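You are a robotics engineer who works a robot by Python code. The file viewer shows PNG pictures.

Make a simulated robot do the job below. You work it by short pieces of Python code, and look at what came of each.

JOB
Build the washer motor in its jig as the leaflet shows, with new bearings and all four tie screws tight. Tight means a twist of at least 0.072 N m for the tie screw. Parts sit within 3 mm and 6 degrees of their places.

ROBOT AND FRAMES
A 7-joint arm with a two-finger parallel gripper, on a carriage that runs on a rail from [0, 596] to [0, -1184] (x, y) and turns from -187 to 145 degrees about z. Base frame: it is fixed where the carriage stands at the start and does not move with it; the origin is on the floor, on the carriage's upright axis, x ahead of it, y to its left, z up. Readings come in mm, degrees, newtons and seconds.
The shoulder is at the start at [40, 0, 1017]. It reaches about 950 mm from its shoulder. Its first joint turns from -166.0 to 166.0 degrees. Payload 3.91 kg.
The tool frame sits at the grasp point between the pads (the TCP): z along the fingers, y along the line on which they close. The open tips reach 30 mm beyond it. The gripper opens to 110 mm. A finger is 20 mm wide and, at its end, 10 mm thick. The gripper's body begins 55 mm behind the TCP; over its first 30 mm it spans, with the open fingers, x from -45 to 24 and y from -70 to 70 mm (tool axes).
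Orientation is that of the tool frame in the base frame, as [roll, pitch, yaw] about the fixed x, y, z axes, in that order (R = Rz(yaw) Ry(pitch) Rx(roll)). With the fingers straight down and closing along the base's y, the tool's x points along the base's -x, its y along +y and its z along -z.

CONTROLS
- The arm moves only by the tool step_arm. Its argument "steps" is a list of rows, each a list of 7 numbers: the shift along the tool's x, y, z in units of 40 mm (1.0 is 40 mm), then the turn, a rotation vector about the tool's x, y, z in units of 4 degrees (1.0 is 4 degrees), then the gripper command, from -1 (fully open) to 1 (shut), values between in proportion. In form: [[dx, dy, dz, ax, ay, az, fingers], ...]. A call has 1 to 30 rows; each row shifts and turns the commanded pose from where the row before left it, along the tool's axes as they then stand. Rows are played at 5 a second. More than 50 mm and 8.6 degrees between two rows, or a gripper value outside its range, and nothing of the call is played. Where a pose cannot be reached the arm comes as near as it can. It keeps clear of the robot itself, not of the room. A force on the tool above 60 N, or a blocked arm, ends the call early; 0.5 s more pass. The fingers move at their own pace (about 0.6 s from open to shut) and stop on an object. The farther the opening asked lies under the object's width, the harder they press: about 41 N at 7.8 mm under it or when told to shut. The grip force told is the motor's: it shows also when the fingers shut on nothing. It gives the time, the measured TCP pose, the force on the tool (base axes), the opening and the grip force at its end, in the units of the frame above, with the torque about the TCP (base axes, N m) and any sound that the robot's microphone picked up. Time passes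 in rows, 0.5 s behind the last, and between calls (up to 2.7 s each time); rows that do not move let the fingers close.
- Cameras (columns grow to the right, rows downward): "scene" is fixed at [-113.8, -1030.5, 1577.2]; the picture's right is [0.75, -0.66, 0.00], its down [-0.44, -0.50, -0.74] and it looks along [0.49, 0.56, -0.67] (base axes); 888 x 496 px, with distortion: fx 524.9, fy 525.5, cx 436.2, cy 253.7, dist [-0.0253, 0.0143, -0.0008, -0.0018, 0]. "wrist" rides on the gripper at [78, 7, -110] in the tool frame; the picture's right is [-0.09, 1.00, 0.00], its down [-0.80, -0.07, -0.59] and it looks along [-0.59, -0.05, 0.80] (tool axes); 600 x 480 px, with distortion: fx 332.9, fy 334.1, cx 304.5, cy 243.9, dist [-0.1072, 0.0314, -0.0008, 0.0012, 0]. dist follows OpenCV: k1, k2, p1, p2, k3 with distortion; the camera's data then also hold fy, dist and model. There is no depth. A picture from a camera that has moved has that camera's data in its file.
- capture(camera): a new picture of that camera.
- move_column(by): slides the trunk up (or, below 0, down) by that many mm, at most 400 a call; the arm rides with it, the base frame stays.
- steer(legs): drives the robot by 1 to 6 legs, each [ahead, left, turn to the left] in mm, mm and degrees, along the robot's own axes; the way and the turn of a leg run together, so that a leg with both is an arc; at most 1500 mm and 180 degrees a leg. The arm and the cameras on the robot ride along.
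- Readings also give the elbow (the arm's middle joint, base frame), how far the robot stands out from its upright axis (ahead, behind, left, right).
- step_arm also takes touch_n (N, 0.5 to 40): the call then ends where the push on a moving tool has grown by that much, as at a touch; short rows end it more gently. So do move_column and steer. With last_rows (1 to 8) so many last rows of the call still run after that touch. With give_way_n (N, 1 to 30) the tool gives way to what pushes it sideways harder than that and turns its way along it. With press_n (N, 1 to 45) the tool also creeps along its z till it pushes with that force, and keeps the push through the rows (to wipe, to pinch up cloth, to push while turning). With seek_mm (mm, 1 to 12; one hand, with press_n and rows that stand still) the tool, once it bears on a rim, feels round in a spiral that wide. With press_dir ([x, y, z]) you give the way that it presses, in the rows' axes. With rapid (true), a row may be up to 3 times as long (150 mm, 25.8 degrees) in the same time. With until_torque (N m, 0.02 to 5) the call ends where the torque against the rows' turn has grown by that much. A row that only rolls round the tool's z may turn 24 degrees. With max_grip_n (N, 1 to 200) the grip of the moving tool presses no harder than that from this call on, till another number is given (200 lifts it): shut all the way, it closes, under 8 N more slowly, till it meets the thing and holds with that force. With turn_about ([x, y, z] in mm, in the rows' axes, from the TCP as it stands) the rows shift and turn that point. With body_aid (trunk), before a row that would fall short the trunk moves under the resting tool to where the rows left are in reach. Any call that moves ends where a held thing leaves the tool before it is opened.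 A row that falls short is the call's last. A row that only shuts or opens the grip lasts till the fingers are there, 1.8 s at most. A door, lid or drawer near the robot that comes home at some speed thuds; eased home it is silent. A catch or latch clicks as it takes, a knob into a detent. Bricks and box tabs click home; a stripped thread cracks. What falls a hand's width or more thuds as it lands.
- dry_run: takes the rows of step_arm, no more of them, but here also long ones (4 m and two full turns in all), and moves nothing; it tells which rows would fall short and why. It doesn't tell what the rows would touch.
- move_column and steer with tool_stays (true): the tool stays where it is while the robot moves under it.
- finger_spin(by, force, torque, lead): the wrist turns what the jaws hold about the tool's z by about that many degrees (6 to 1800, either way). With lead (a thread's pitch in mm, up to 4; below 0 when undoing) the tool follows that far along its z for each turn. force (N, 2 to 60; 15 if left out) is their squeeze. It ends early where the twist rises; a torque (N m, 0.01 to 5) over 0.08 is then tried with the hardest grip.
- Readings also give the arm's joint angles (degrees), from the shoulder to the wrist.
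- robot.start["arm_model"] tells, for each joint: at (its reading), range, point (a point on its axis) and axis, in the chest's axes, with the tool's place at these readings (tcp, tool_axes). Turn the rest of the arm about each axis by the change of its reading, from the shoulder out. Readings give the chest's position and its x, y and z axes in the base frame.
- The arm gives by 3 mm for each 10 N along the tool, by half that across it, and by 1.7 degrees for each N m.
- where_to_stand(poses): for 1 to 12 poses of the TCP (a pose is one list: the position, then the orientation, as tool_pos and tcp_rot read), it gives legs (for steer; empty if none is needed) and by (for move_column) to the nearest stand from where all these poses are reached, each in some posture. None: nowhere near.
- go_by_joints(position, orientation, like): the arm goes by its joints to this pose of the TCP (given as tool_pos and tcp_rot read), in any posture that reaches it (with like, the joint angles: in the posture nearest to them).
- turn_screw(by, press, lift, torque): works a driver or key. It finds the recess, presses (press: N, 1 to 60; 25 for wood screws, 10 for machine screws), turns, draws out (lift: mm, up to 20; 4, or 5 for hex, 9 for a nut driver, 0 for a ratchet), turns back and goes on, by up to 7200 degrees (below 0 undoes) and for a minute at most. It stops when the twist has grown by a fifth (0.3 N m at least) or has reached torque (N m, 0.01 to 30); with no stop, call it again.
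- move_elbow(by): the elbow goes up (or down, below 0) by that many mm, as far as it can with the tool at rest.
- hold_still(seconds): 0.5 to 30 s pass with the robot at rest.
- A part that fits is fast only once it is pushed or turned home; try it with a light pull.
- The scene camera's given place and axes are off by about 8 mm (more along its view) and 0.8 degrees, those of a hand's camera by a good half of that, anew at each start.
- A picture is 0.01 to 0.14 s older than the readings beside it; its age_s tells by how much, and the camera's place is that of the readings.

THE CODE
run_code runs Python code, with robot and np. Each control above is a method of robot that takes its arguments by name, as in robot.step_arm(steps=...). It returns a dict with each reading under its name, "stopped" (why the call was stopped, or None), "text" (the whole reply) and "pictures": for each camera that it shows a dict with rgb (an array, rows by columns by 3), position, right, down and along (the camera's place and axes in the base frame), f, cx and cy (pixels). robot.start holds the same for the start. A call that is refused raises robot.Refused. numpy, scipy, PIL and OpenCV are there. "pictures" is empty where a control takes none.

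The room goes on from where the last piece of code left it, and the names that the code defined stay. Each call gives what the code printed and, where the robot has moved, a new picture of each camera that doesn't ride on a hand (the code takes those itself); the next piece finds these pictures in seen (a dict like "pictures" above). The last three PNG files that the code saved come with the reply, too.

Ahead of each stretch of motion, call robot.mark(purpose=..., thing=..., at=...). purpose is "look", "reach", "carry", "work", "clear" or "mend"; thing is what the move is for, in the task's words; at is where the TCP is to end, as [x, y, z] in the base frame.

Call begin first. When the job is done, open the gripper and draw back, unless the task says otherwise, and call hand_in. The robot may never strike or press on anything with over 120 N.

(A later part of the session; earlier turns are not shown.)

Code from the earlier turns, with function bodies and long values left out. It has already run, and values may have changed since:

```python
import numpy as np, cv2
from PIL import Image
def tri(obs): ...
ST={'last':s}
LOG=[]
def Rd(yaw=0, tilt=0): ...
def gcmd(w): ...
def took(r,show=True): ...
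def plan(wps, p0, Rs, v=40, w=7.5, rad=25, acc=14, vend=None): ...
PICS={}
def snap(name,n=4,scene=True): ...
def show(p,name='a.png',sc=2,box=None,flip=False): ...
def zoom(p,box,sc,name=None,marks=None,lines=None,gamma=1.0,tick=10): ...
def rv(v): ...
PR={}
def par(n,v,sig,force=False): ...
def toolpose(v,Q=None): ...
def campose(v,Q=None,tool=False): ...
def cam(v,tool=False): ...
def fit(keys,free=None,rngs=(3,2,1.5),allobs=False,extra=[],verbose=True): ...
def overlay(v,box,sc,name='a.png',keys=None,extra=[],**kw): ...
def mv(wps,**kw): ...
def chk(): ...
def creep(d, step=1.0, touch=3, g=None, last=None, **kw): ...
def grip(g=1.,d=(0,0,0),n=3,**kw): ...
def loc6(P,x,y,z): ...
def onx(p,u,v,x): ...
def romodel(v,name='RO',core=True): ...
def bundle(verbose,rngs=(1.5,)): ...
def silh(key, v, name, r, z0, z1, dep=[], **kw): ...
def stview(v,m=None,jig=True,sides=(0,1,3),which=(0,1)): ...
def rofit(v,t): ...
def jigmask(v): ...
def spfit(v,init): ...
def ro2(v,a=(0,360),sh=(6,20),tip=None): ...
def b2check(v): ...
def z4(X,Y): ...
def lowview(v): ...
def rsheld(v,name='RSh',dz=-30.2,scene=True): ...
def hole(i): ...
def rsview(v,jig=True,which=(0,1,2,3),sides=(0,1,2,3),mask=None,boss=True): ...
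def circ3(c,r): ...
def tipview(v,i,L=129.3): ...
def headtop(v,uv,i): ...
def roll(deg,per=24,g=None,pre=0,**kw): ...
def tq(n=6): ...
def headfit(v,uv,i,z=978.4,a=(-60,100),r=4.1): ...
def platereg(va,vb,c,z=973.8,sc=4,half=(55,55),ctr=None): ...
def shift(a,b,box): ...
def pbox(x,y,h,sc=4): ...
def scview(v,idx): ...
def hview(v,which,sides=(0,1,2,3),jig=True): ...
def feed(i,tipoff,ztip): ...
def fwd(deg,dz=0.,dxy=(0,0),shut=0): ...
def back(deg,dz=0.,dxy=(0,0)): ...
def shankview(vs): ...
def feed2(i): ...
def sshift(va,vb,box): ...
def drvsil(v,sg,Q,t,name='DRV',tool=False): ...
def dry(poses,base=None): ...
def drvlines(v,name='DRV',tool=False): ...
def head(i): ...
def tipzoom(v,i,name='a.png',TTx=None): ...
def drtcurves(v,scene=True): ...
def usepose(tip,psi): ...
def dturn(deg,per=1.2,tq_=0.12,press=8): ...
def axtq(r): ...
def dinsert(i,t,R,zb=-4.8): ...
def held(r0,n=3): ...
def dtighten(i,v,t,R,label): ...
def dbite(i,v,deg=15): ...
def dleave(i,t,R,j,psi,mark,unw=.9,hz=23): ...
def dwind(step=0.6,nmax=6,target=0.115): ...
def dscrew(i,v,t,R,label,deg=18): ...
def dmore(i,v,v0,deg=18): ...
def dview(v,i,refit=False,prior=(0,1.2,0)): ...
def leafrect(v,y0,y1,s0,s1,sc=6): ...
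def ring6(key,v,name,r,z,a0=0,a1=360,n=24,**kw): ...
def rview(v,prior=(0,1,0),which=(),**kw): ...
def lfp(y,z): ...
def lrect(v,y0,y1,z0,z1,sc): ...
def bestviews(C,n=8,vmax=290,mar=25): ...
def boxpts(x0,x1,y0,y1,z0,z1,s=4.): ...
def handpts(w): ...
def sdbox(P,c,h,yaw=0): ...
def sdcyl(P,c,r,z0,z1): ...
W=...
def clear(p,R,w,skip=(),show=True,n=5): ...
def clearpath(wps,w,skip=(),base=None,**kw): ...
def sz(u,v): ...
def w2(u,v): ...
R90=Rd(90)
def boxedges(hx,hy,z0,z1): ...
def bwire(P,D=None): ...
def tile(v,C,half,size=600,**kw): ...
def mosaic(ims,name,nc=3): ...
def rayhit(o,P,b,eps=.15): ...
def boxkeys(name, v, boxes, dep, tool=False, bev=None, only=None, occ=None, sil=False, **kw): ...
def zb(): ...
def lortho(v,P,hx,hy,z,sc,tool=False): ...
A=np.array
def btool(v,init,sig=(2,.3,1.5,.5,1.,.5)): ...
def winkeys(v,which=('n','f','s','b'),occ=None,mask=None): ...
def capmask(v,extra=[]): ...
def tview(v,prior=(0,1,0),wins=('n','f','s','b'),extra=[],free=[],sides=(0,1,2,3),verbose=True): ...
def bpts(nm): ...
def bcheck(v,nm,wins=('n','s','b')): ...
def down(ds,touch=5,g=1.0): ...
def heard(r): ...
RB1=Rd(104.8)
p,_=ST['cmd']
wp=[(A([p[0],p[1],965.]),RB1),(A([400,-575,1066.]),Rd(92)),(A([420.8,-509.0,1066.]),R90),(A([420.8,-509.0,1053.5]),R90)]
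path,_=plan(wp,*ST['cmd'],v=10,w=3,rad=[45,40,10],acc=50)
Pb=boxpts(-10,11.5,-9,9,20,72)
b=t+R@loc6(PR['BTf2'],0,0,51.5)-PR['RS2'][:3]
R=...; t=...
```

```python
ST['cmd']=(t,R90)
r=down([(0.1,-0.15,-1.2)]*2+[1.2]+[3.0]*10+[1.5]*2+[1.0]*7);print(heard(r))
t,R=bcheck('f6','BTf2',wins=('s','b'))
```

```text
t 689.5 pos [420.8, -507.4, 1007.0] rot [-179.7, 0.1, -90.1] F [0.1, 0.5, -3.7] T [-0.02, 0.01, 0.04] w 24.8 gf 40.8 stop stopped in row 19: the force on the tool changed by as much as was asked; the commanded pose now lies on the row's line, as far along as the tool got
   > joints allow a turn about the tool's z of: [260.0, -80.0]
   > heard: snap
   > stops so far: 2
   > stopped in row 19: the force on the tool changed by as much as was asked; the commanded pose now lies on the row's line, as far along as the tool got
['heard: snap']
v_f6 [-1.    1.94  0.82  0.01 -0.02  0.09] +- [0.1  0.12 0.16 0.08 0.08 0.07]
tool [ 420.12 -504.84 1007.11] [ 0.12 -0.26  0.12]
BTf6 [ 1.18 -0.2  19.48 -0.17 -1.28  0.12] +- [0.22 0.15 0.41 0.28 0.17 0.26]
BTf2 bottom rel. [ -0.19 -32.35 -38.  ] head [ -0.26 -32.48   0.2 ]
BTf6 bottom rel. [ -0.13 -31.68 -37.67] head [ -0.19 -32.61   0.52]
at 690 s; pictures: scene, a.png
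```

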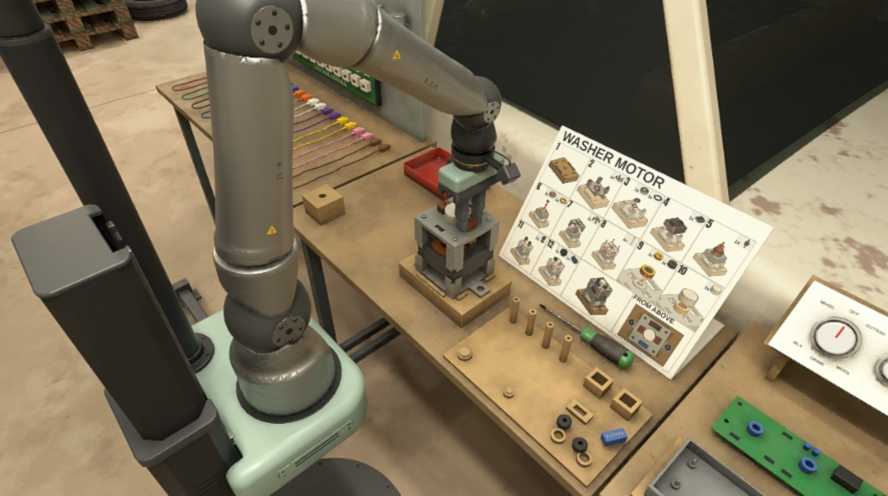

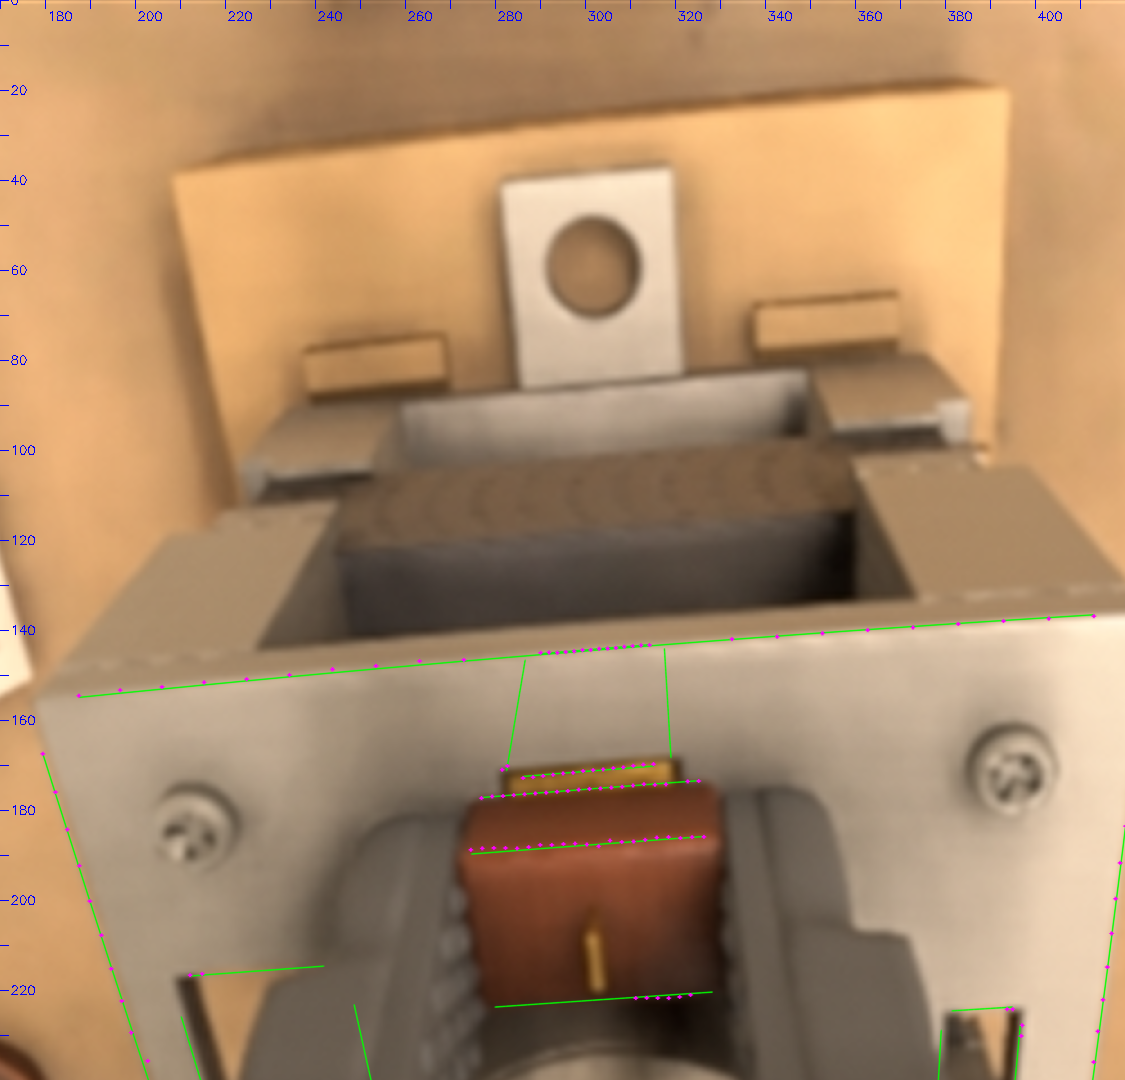

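```python
r=took(robot.hold_still(seconds=0.5));print(heard(r))
# grommets and plug from the stored views
print(PR['v_e1'],PR['v_e2'])
ims=[tile(v,C,22,600,keys=[],gamma=.6) for C in([335,-824.8,817],[322,-865,817]) for v in('e1','e2','S_e3')]
mosaic(ims,'a.png')
mosaic([tile(v,[367.6,-893.6,820],30,600,keys=[],gamma=.8) for v in('e1','s4','S_e3')]+[tile('k2',[335,-824.8,817],22,600,keys=[],gamma=.6),tile('k1',[335,-824.8,817],22,600,keys=[],gamma=.6)],'b.png')
Image.fromarray(lrect('e3',-650,-555,805,900,11)).save('c.png')
```

```text
t 690.0 pos [420.8, -507.4, 1007.0] rot [-179.7, 0.1, -90.1] F [-0.5, 0.0, -2.7] T [-0.03, -0.03, -0.03] w 24.8 gf 40.1 stop None
   > mean force: [0.24, 0.1, -3.6]
   > stops so far: 2
[]
[ 0.3  -0.01 -0.94 -0.   -0.01 -0.  ] [0. 0. 0. 0. 0. 0.]
at 690 s; pictures: scene, a.png, b.png, c.png
```

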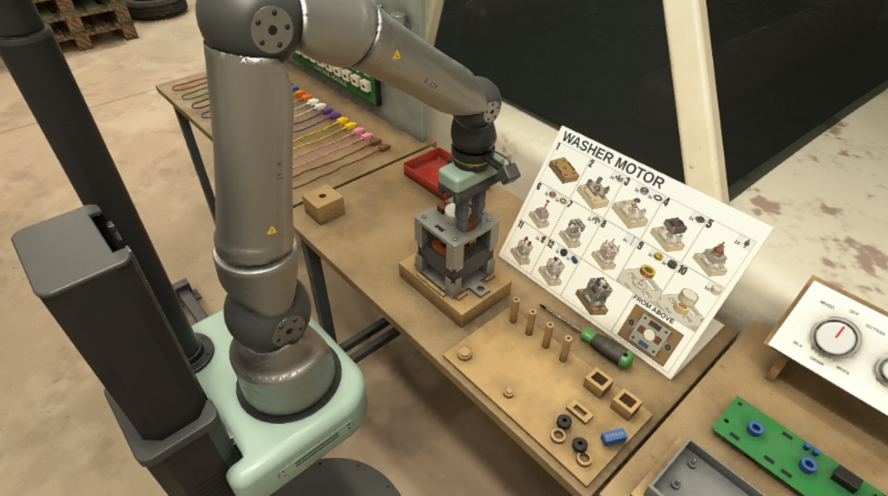

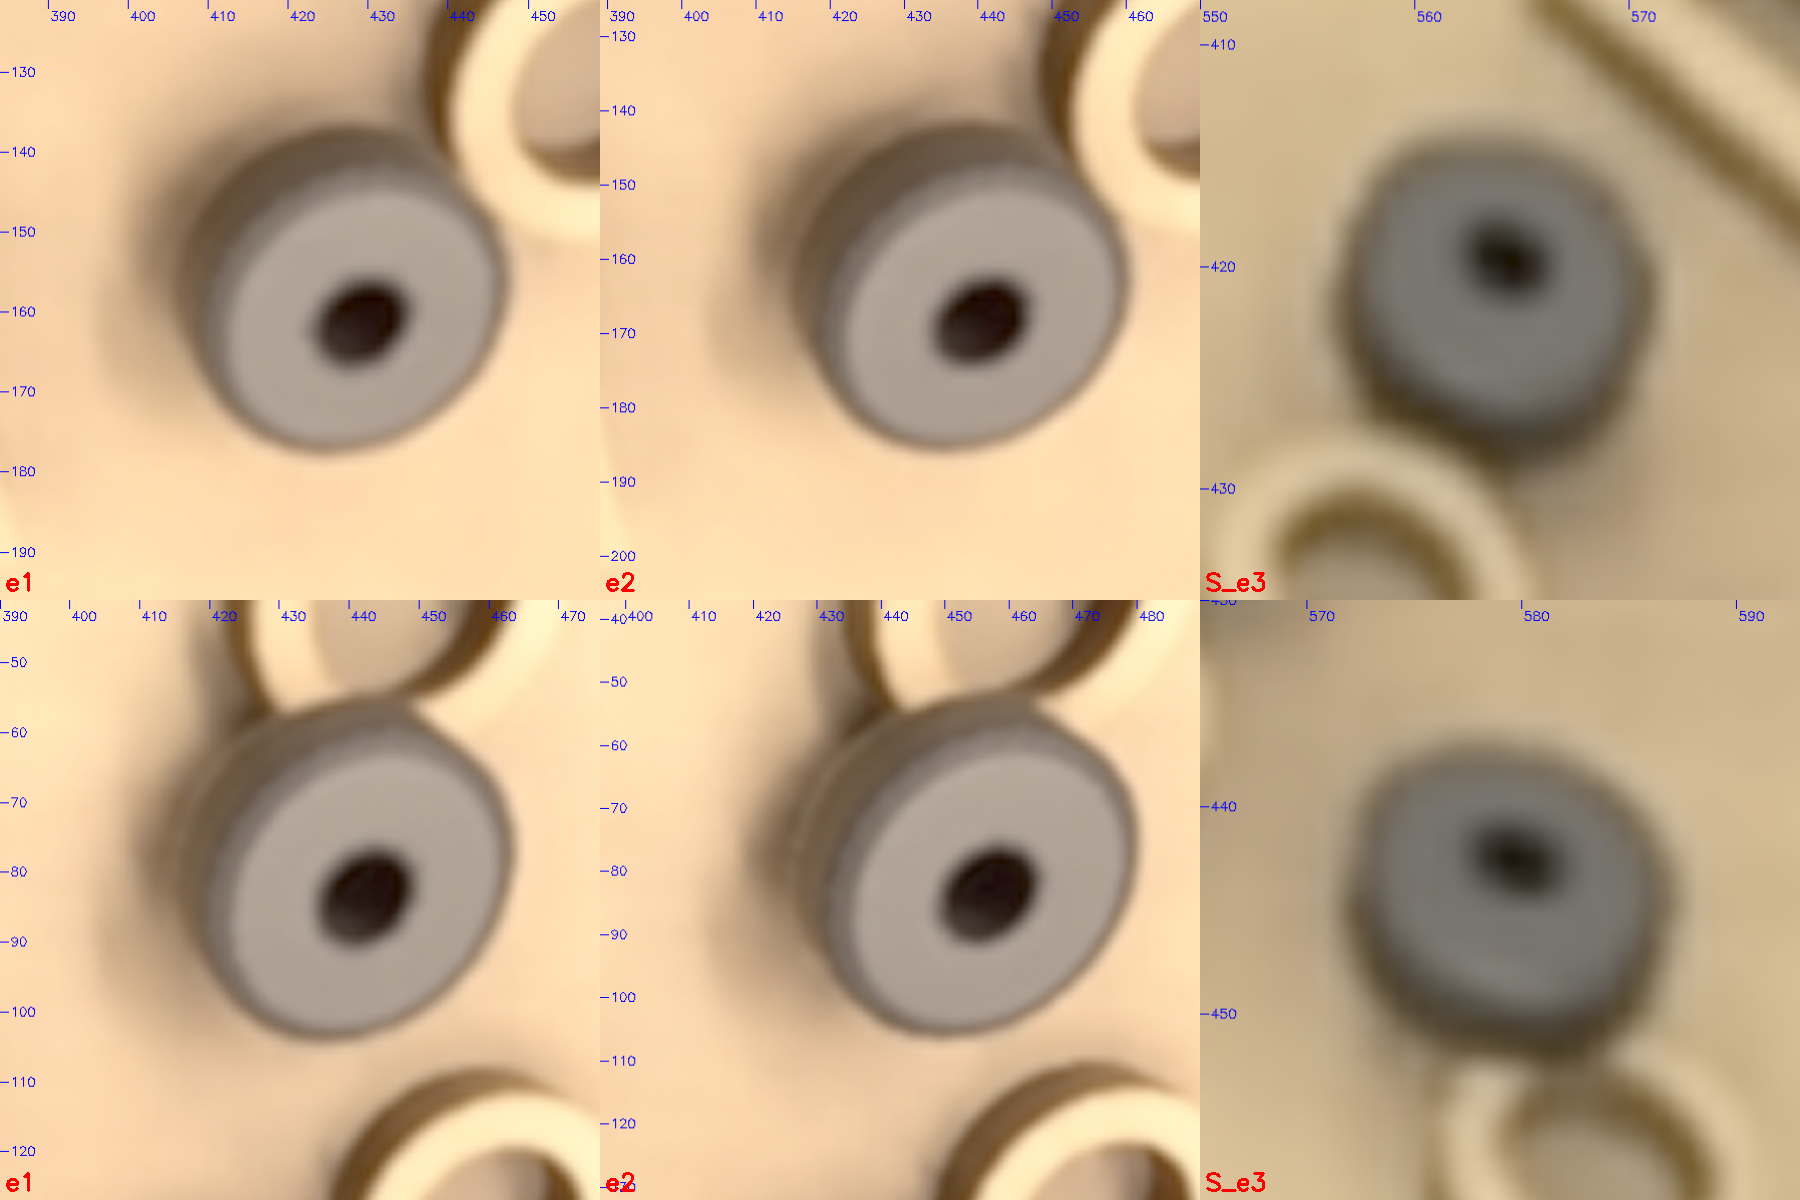

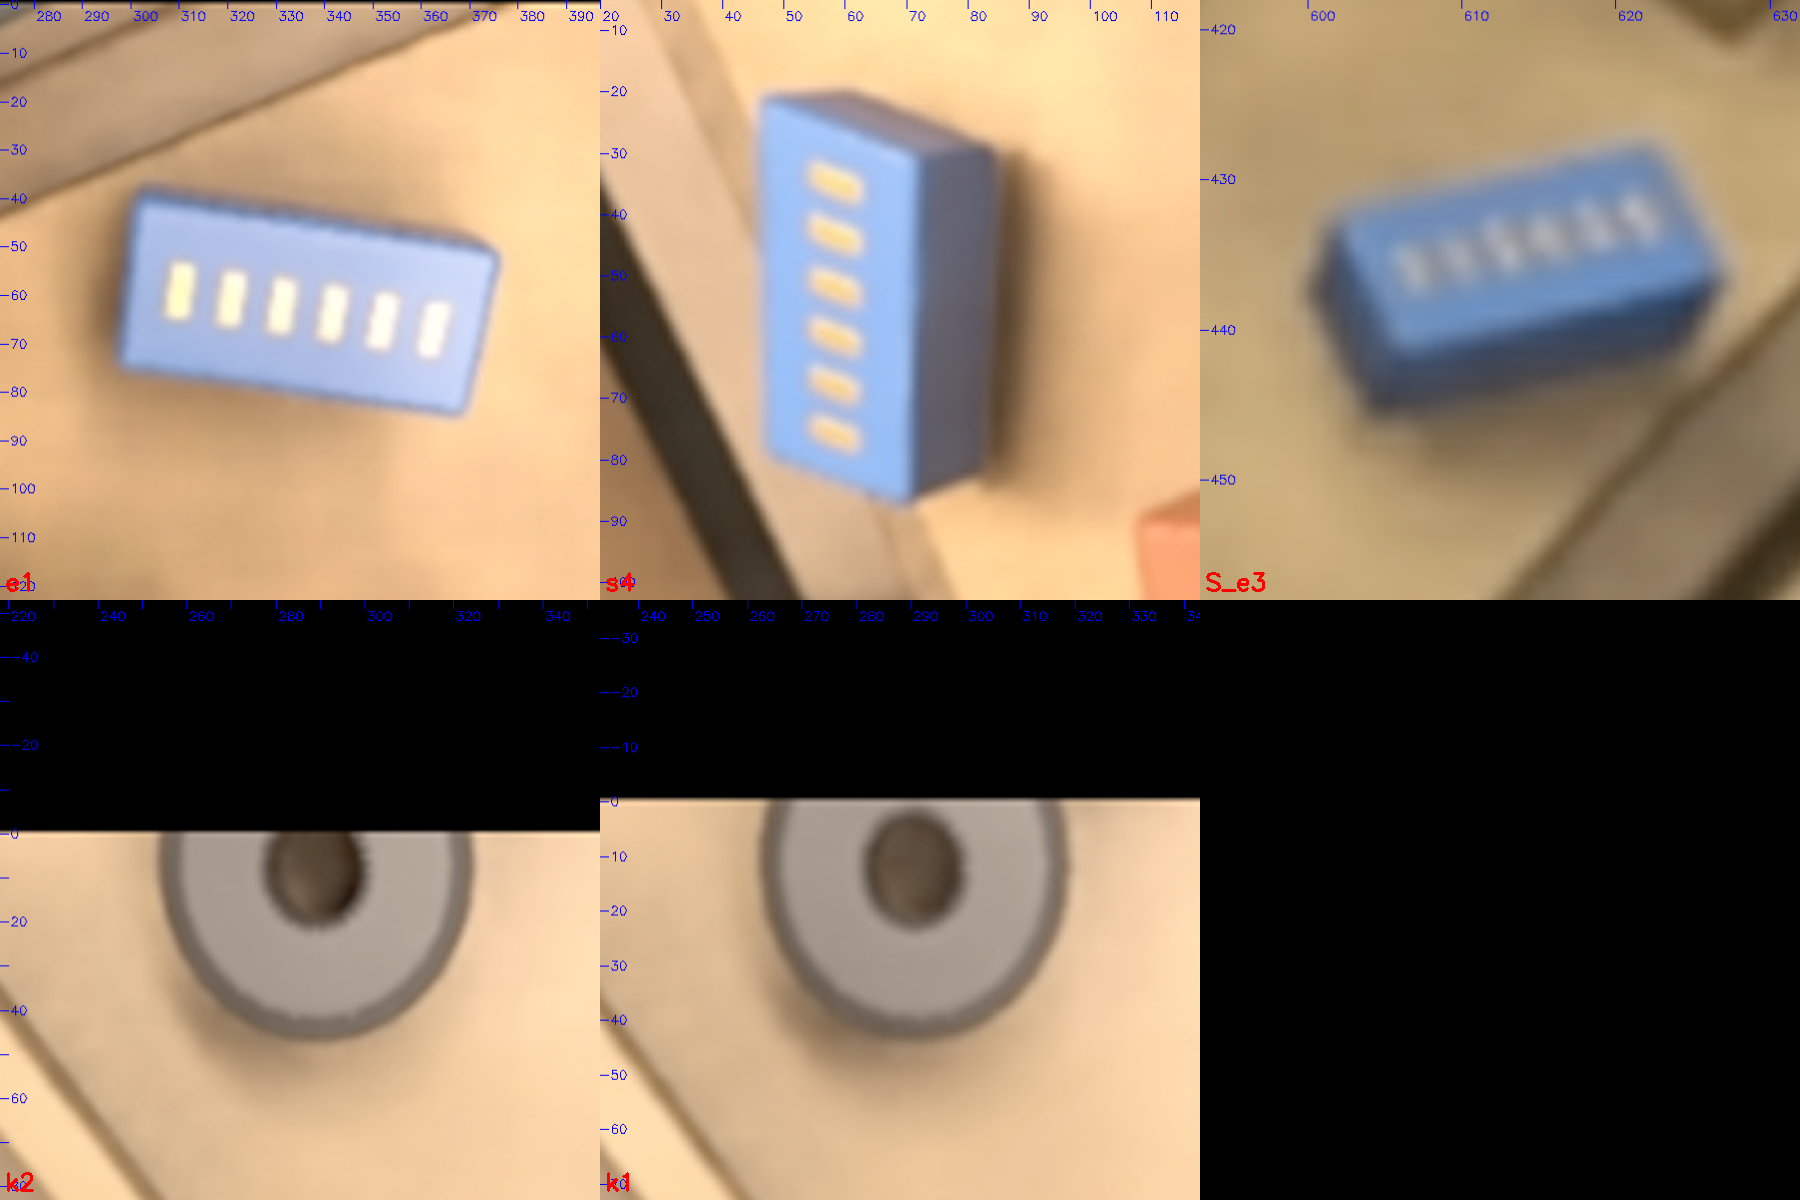

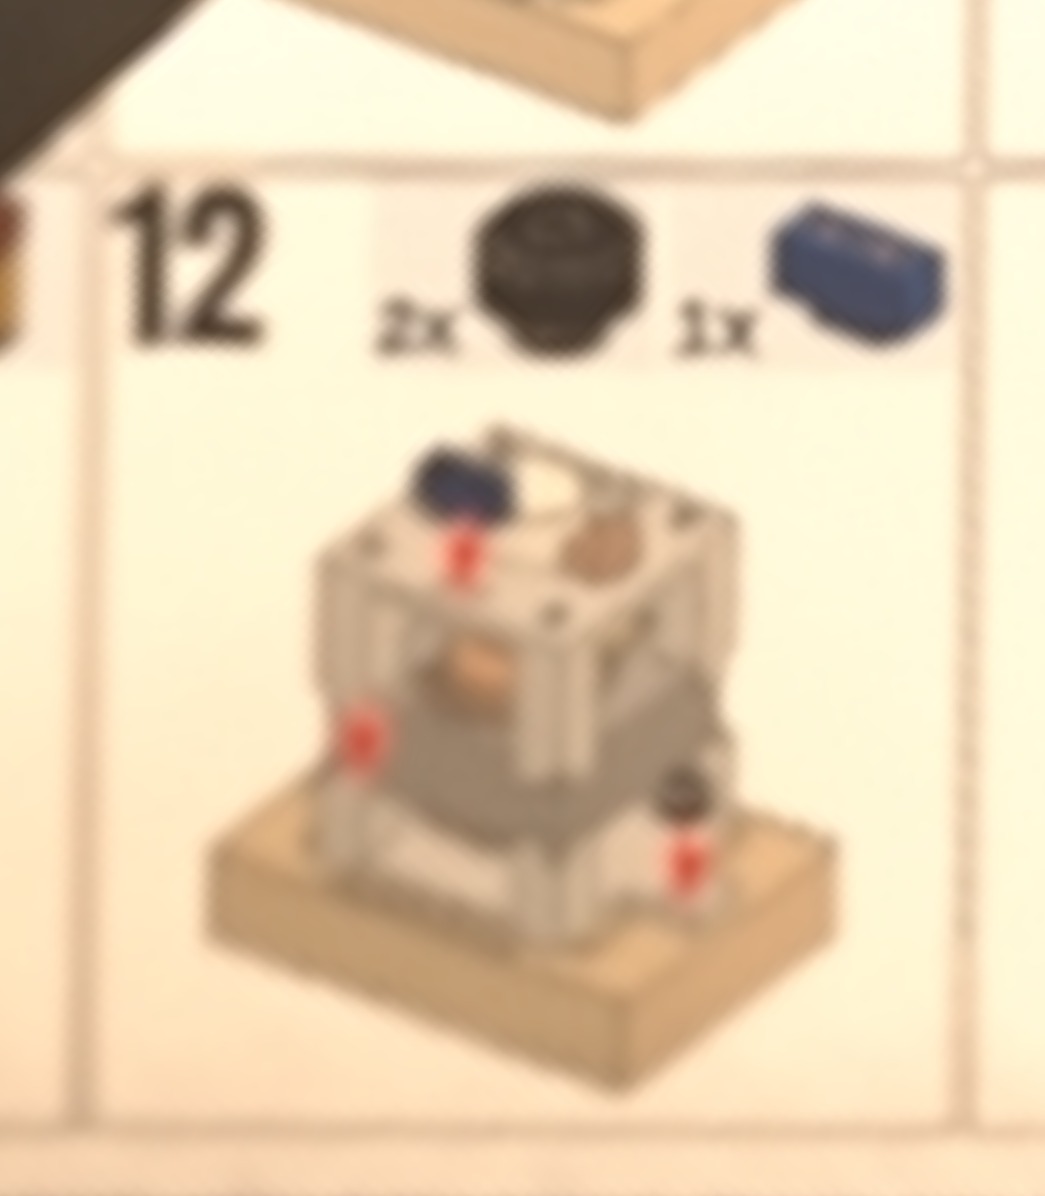

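```python
PR['v_e2'][:3]=PR['v_e1'][:3]
X1,e=tri([(cam('e1'),429.3,161.3),(cam('k1'),290.7,12.3),(cam('S_e3'),564.3,419.7),(cam('k2'),289.3,7.5)]);print(X1,e)
X2,e=tri([(cam('e1'),442.3,83.2),(cam('S_e3'),579.8,442.6)]);print(X2,e)
par('GD',[3.4,9.4,11,1.6,9.5],[.5,.5,.5,.5,2],force=True) # hole r, flat r, head r, chamfer, head height
par('G1',[*X1,0,0,0],np.array([2,2,2,.01,.01,.01]),force=True);par('G2',[*X2,0,0,0],np.array([2,2,2,.01,.01,.01]),force=True)
def gkeys(nm,v,tool=False,sg=1,low=True,**kw):
    P=PR[nm];o=rv(P[3:6]).T@(campose(v,None,tool)[0]-P[:3]);az=np.degrees(np.arctan2(o[1],o[0]));el=np.degrees(np.arctan2(abs(o[2]),np.hypot(o[0],o[1])))
    ks=ring6(nm+'h',v,nm,lambda Q:Q['GD'][0],0,n=20,dep=['GD'],tool=tool,**kw)
    if not v.startswith('S_'): ks+=ring6(nm+'f',v,nm,lambda Q:Q['GD'][1],0,a0=az-80,a1=az+80,n=20,dep=['GD'],tool=tool,**kw)
    ks+=ring6(nm+'o',v,nm,lambda Q:Q['GD'][2],lambda Q:-sg*Q['GD'][3],a0=az+115,a1=az+245,n=20,dep=['GD'],tool=tool,**kw)
    if low and el<80: ks+=ring6(nm+'l',v,nm,lambda Q:Q['GD'][2],lambda Q:-sg*Q['GD'][4],a0=az-65,a1=az+65,n=20,dep=['GD'],tool=tool,**kw)
    return ks
ks=[]
for v in('e1','e2','k1','k2','S_e3'): ks+=gkeys('G1',v,low=v[0]!='k')
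for v in('e1','e2','S_e3'): ks+=gkeys('G2',v)
fit(ks,free=['G1','G2','GD','v_e2'],rngs=(3,2,1.5,1.5))
mosaic([tile(v,PR[n][:3]-[0,0,5],20,500,keys=[k for k in ks if k[0][:2]==n],gamma=.6) for n in('G1','G2') for v in('e1','e2','S_e3')],'a.png')
par('PD',[18,8,16,10,4,22],[1,1,2,.1,.1,1],force=True);par('PL',[367.6,-893.6,830,0,0,-30],np.array([3,3,2,.05,.05,5]),force=True)
PB=[lambda Q:(Q['PD'][0],Q['PD'][1],-Q['PD'][2],0)]
for rg in[(4,3),(2,1.5)]:
    kp=[]
    for v in('e1','e2','s4','s3','S_e3'): kp+=boxkeys('PL',v,PB,['PD'],bev=[.8])
    fit(kp,free=['PL','PD'],rngs=rg,verbose=rg[0]==2)
mosaic([tile(v,PR['PL'][:3]-[0,0,8],28,500,keys=kp,gamma=.8) for v in('e1','e2','s4','s3','S_e3')],'b.png')
```

```text
[ 332.55 -825.8   825.8 ] [0.32, 0.21, 0.35, 0.33]
[ 319.72 -866.26  826.25] [0.2, 0.2]
G1 [ 332.65 -825.64  824.94    0.     -0.      0.  ] +- [0.04 0.05 0.18 0.01 0.01 0.01]
G2 [ 319.6  -866.22  825.92   -0.      0.     -0.  ] +- [0.09 0.11 0.3  0.01 0.01 0.01]
GD [ 3.72  9.58 11.4   1.5   9.24] +- [0.04 0.04 0.07 0.22 0.28]
v_e2 [ 1.1   0.06 -0.04  0.   -0.02 -0.  ] +- [0.15 0.22 0.39 0.08 0.08 0.07]
PL [ 367.37 -893.76  831.23   -0.02   -0.01  -27.51] +- [0.03 0.03 0.11 0.05 0.05 0.15]
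PD [17.66  7.9  16.22 10.    4.   22.  ] +- [0.03 0.03 0.23 0.1  0.1  1.  ]
at 690 s; pictures: a.png, b.png
```

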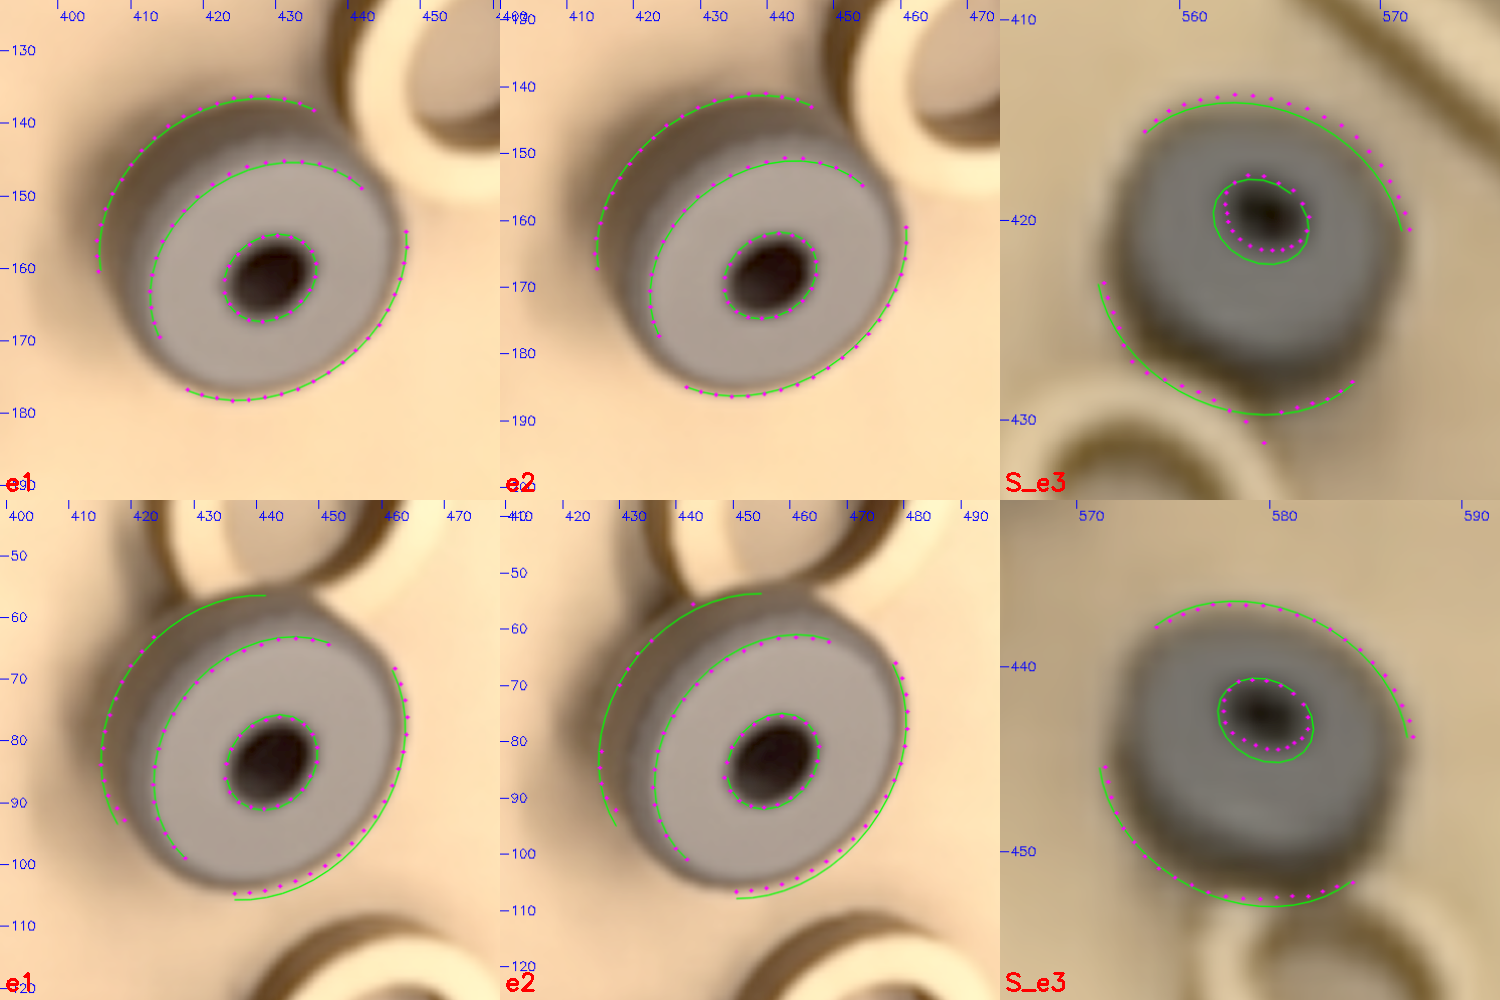

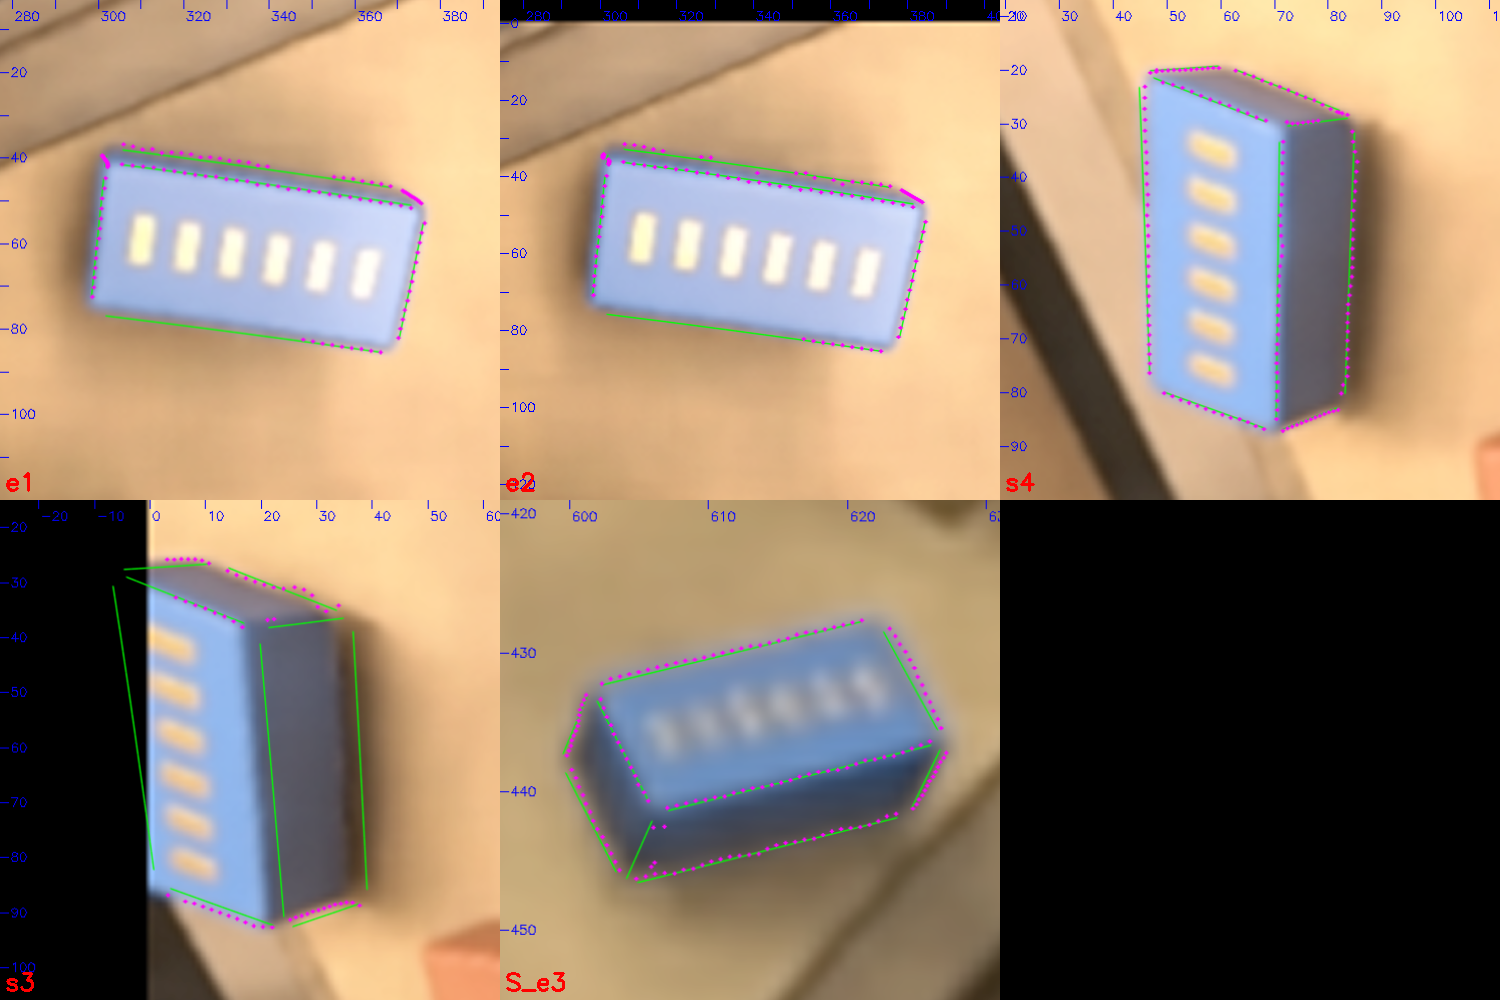

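```python
W['bB']=lambda P:np.minimum(sdbox(P,(420.5,-506,981),(13,9,7.2)),sdbox(P,(420.5,-506,988),(1,3,8)))
W['g1']=lambda P:sdcyl(P,(332.65,-825.65),11.4,808,825.3);W['g2']=lambda P:sdcyl(P,(319.65,-866.2),11.4,808,825.5)
W['plug']=lambda P:sdbox(P,(367.4,-893.8,819.6),(17.8,8,11.6),-27.5)
def handpts(w):
    H={}
    H['tip']=np.vstack([boxpts(-10,10,s*w/2,s*(w/2+10),3,30,2) for s in(1,-1)])
    H['fing']=np.vstack([boxpts(-10,10,s*w/2,s*(w/2+15.5),-55,3,3) for s in(1,-1)])
    yb=max(57,w/2+16)
    H['body']=boxpts(-24,24,-yb,yb,-85,-55)
    H['box']=boxpts(-45,-24,-13,13,-85,-55)
    H['house']=boxpts(-45,40,-65,65,-140,-85,6)
    H['cam']=boxpts(40,102,-20,34,-137,-101,5)
    a=np.radians(np.arange(0,360,15));H['wrist']=np.vstack([np.stack([48*np.cos(a),48*np.sin(a),np.full_like(a,z)],1) for z in np.arange(-255,-139,10)])
    return H
GT=A([3.0,0,24.1])
RG2=Rd(64,25);RG1=Rd(-20,25);REm=Rd(90,25);REp=Rd(-90,25)
pG2=A([319.65,-866.2,825.5])-RG2@GT;pG1=A([332.65,-825.65,825.3])-RG1@GT
pEm=A([420.3,-546.6,857.8])-REm@GT;pEp=A([420.3,-399,857.8])-REp@GT
print(pG2,pG1,pEm,pEp)
clear(pG2,RG2,36,n=6);clear(pG1,RG1,36,n=6,skip=('g2','plug'));clear(pEm,REm,22,n=7);clear(pEm+[0,0,25],REm,36,n=7);clear(pEp,REp,22,n=7)
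t,R=toolpose('f6');ST['cmd']=(t,R90)
wp=[(A([420.2,-505,1040.]),R90),(A([385,-640,1035.]),Rd(82,6)),(pG2+[0,0,95],RG2),(pG2+[0,0,22],RG2)]
clearpath(wp,38,rad=[12,70,40]);dry(wp+[(pG2,RG2),(pG2+[0,0,90],RG2),(pEm+[0,-40,70],REm),(pEm,REm)])
dry([(A([385,-640,1035.]),Rd(30,6)),(pG1+[0,0,95],RG1),(pG1,RG1),(A([330,-600,1060]),Rd(-45,25)),(pEp+[0,20,190],REp),(pEp,REp)])
```

```text
[ 316.38 -872.91  848.61] [ 325.63 -823.1   848.41] [ 420.3  -554.07  880.91] [ 420.3  -391.53  880.91]
[(6.6, 'tip', 'g2'), (9.0, 'tip', 'plug'), (9.2, 'tip', 'board'), (10.2, 'tip', 'rings'), (11.7, 'fing', 'plug'), (17.6, 'tip', 'table')]
[(3.1, 'tip', 'rings'), (6.6, 'tip', 'g1'), (9.0, 'tip', 'board'), (11.5, 'tip', 'frame'), (17.4, 'tip', 'table'), (20.3, 'fing', 'g1')]
[(1.2, 'tip', 'ears'), (3.4, 'tip', 'motor'), (7.6, 'box', 'motor'), (9.5, 'tip', 'jig'), (14.8, 'fing', 'motor'), (20.5, 'house', 'motor'), (25.7, 'fing', 'ears')]
[(3.4, 'tip', 'motor'), (7.7, 'box', 'motor'), (14.8, 'fing', 'motor'), (21.5, 'box', 'bB'), (26.6, 'tip', 'ears'), (26.7, 'body', 'motor'), (31.4, 'box', 'heads')]
[(1.2, 'tip', 'ears'), (3.8, 'tip', 'motor'), (8.0, 'box', 'motor'), (9.5, 'tip', 'jig'), (15.2, 'fing', 'motor'), (20.9, 'house', 'motor'), (25.7, 'fing', 'ears')]
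   bB (5.6, 'tip', [420.0, -505.0, 1017.0])
   top (6.2, 'tip', [420.0, -505.0, 1017.0])
   plug (11.5, 'tip', [316.0, -873.0, 871.0])
   heads (12.1, 'tip', [420.0, -505.0, 1017.0])
   motor (13.5, 'tip', [420.0, -505.0, 1017.0])
   g2 (15.9, 'tip', [316.0, -873.0, 871.0])
every row is in reach
every row is in reach
at 690 s; pictures: scene
```

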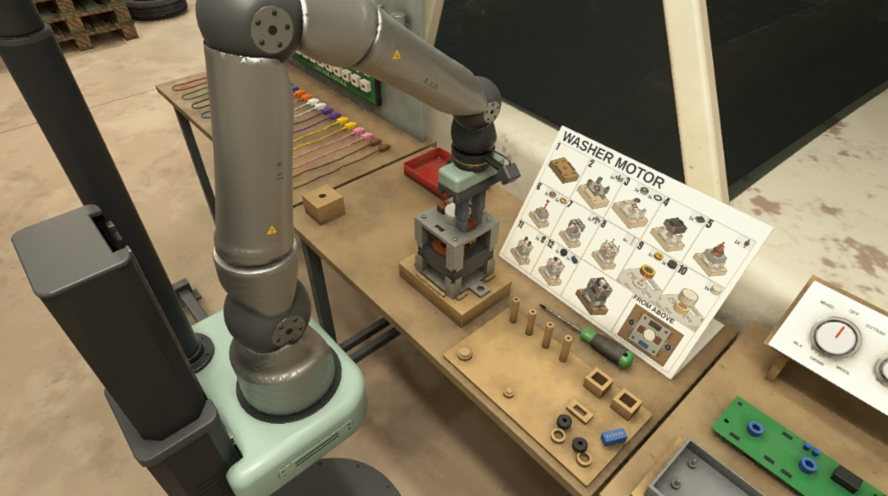

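```python
robot.mark(purpose='clear',thing='carbon brush',at=[420.2,-505,1040])
r=grip(gcmd(36),d=(0,0,-1.0),n=2);print(heard(r))
snap('f7',scene=False);ks=tview('f7',prior=(-.5,1.8,.6),wins=('s','b'));t,R=toolpose('f7');print(t);ST['cmd']=(t,R90)
robot.mark(purpose='reach',thing='grommet',at=[float(x) for x in pG2])
r=mv(wp,rad=[12,70,40],v=42)
snap('g1');chk()
show(PICS['g1'],'a.png',2)
```

```text
t 691.0 pos [420.8, -507.4, 1007.1] rot [-179.7, 0.1, -90.6] F [1.0, 0.2, 0.3] T [-0.03, 0.0, 0.0] w 35.9 gf 0.1 stop None
   > joints allow a turn about the tool's z of: [260.0, -80.0]
   > heard: pop
   > stops so far: 2
['heard: pop']
v_f7 [ 0.07  1.8   0.38  0.01 -0.01  0.04] +- [0.1  0.11 0.16 0.08 0.08 0.07]
[ 420.24 -504.83 1007.27]
t 694.5 pos [315.4, -875.5, 869.9] rot [-179.9, 25.3, -116.1] F [-0.3, 0.2, 0.6] T [0.01, 0.01, 0.0] w 35.9 gf 0.0 stop None
   > joints allow a turn about the tool's z of: [350.0, -100.0]
   > stops so far: 2
  cmd [ 316.38 -872.91  870.61] pic-cmd [-2.75 -0.9  -1.03] rot [ 0.23 -0.11 -0.03] read-cmd [-0.98 -2.59 -0.71]
at 694 s; pictures: scene, a.png
```

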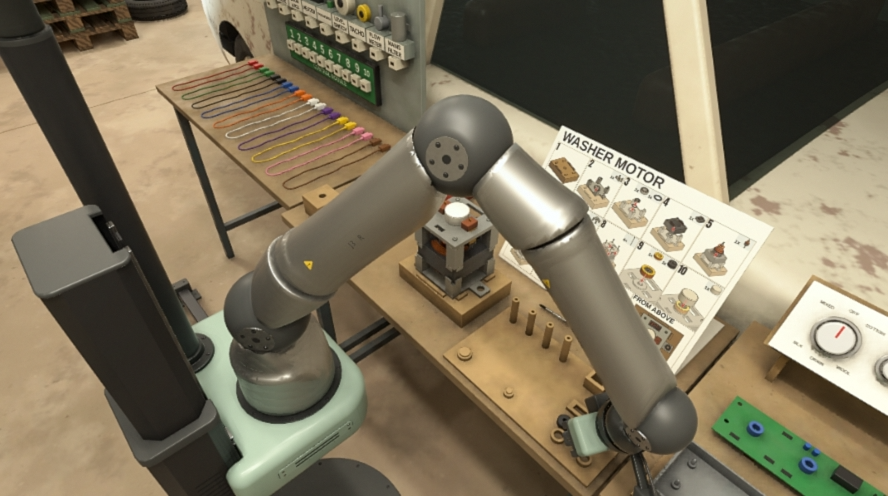

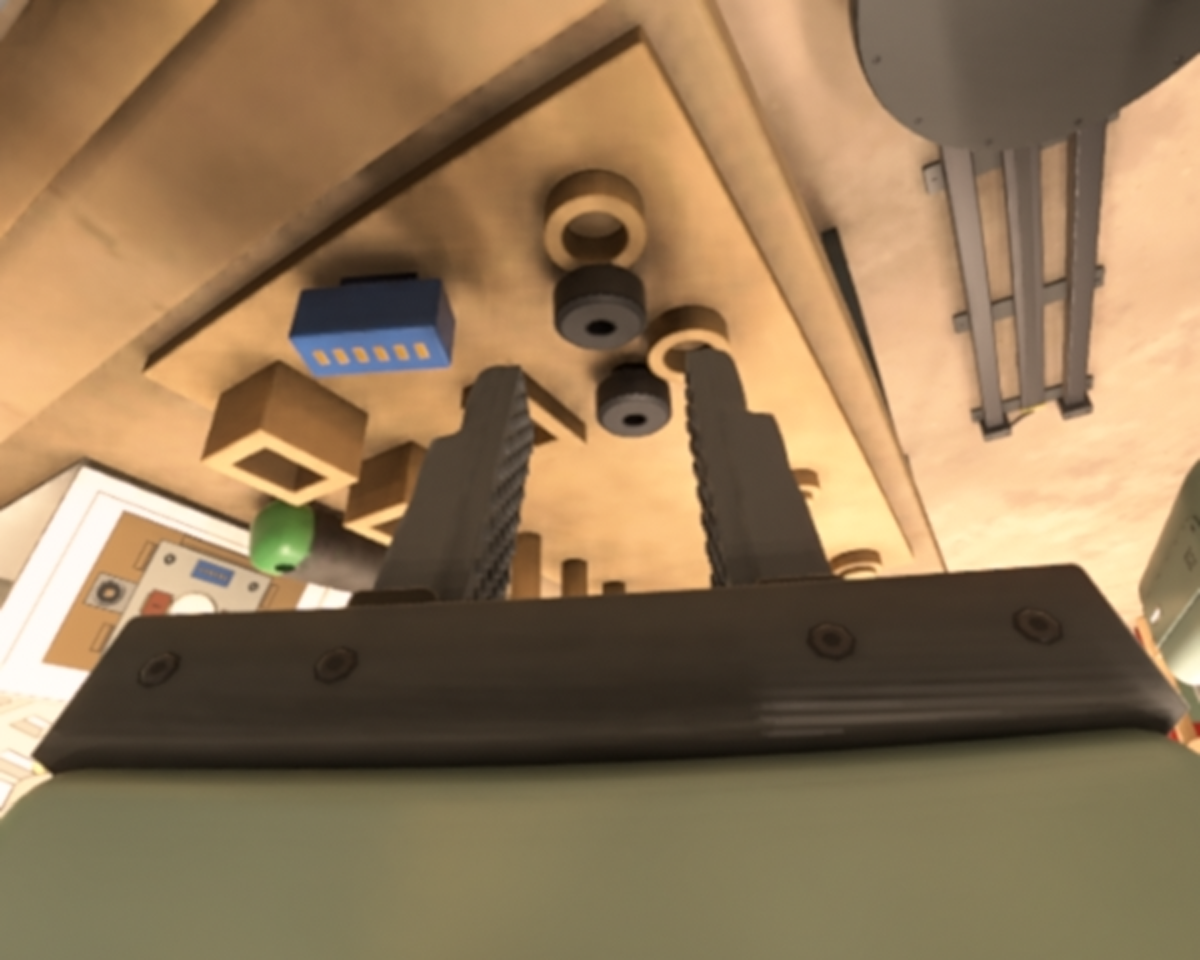

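```python
a=overlay('f6',(250,150,360,300),6,None,keys=[],gamma=.6);b=overlay('f7',(250,150,360,300),6,None,keys=[],gamma=.6)
Image.fromarray(np.hstack([a,b])).save('a.png')
ims=[zoom(PICS[v],(425,185,495,250),10,None) for v in('S_e3','S_g1')];Image.fromarray(np.hstack(ims)).save('b.png')
print(LOG[-2]['text'])
```

```text
time: 691.0
tool_pos: [420.8, -507.4, 1007.1]
tcp_rot: [-179.7, 0.1, -90.6]
wrist_force: [1.0, 0.2, 0.3]
ft_torque: [-0.03, 0.0, 0.0]
grip_width: 35.9
grasp_force: 0.1
joint angles: [-2.2, 4.7, -4.4, 122.0, 0.6, 53.0, -91.6]
elbow: [109.2, -496.1, 1399.2]
joints allow a turn about the tool's z of: [260.0, -80.0]
trunk travel left (down, up): [-467.0, 123.0]
robot x, y, heading: [-0.5, -496.2, 0.4]
stands out: [477.0, 209.0, 1304.0, 897.0]
chest position: [-0.3, -497.1, 1022.0]
chest axes: [[1.0, 0.0058, 0.0], [-0.0058, 1.0, 0.0], [0.0, 0.0, 1.0]]
heard: pop
stops so far: 2
at 694 s; pictures: a.png, b.png
```

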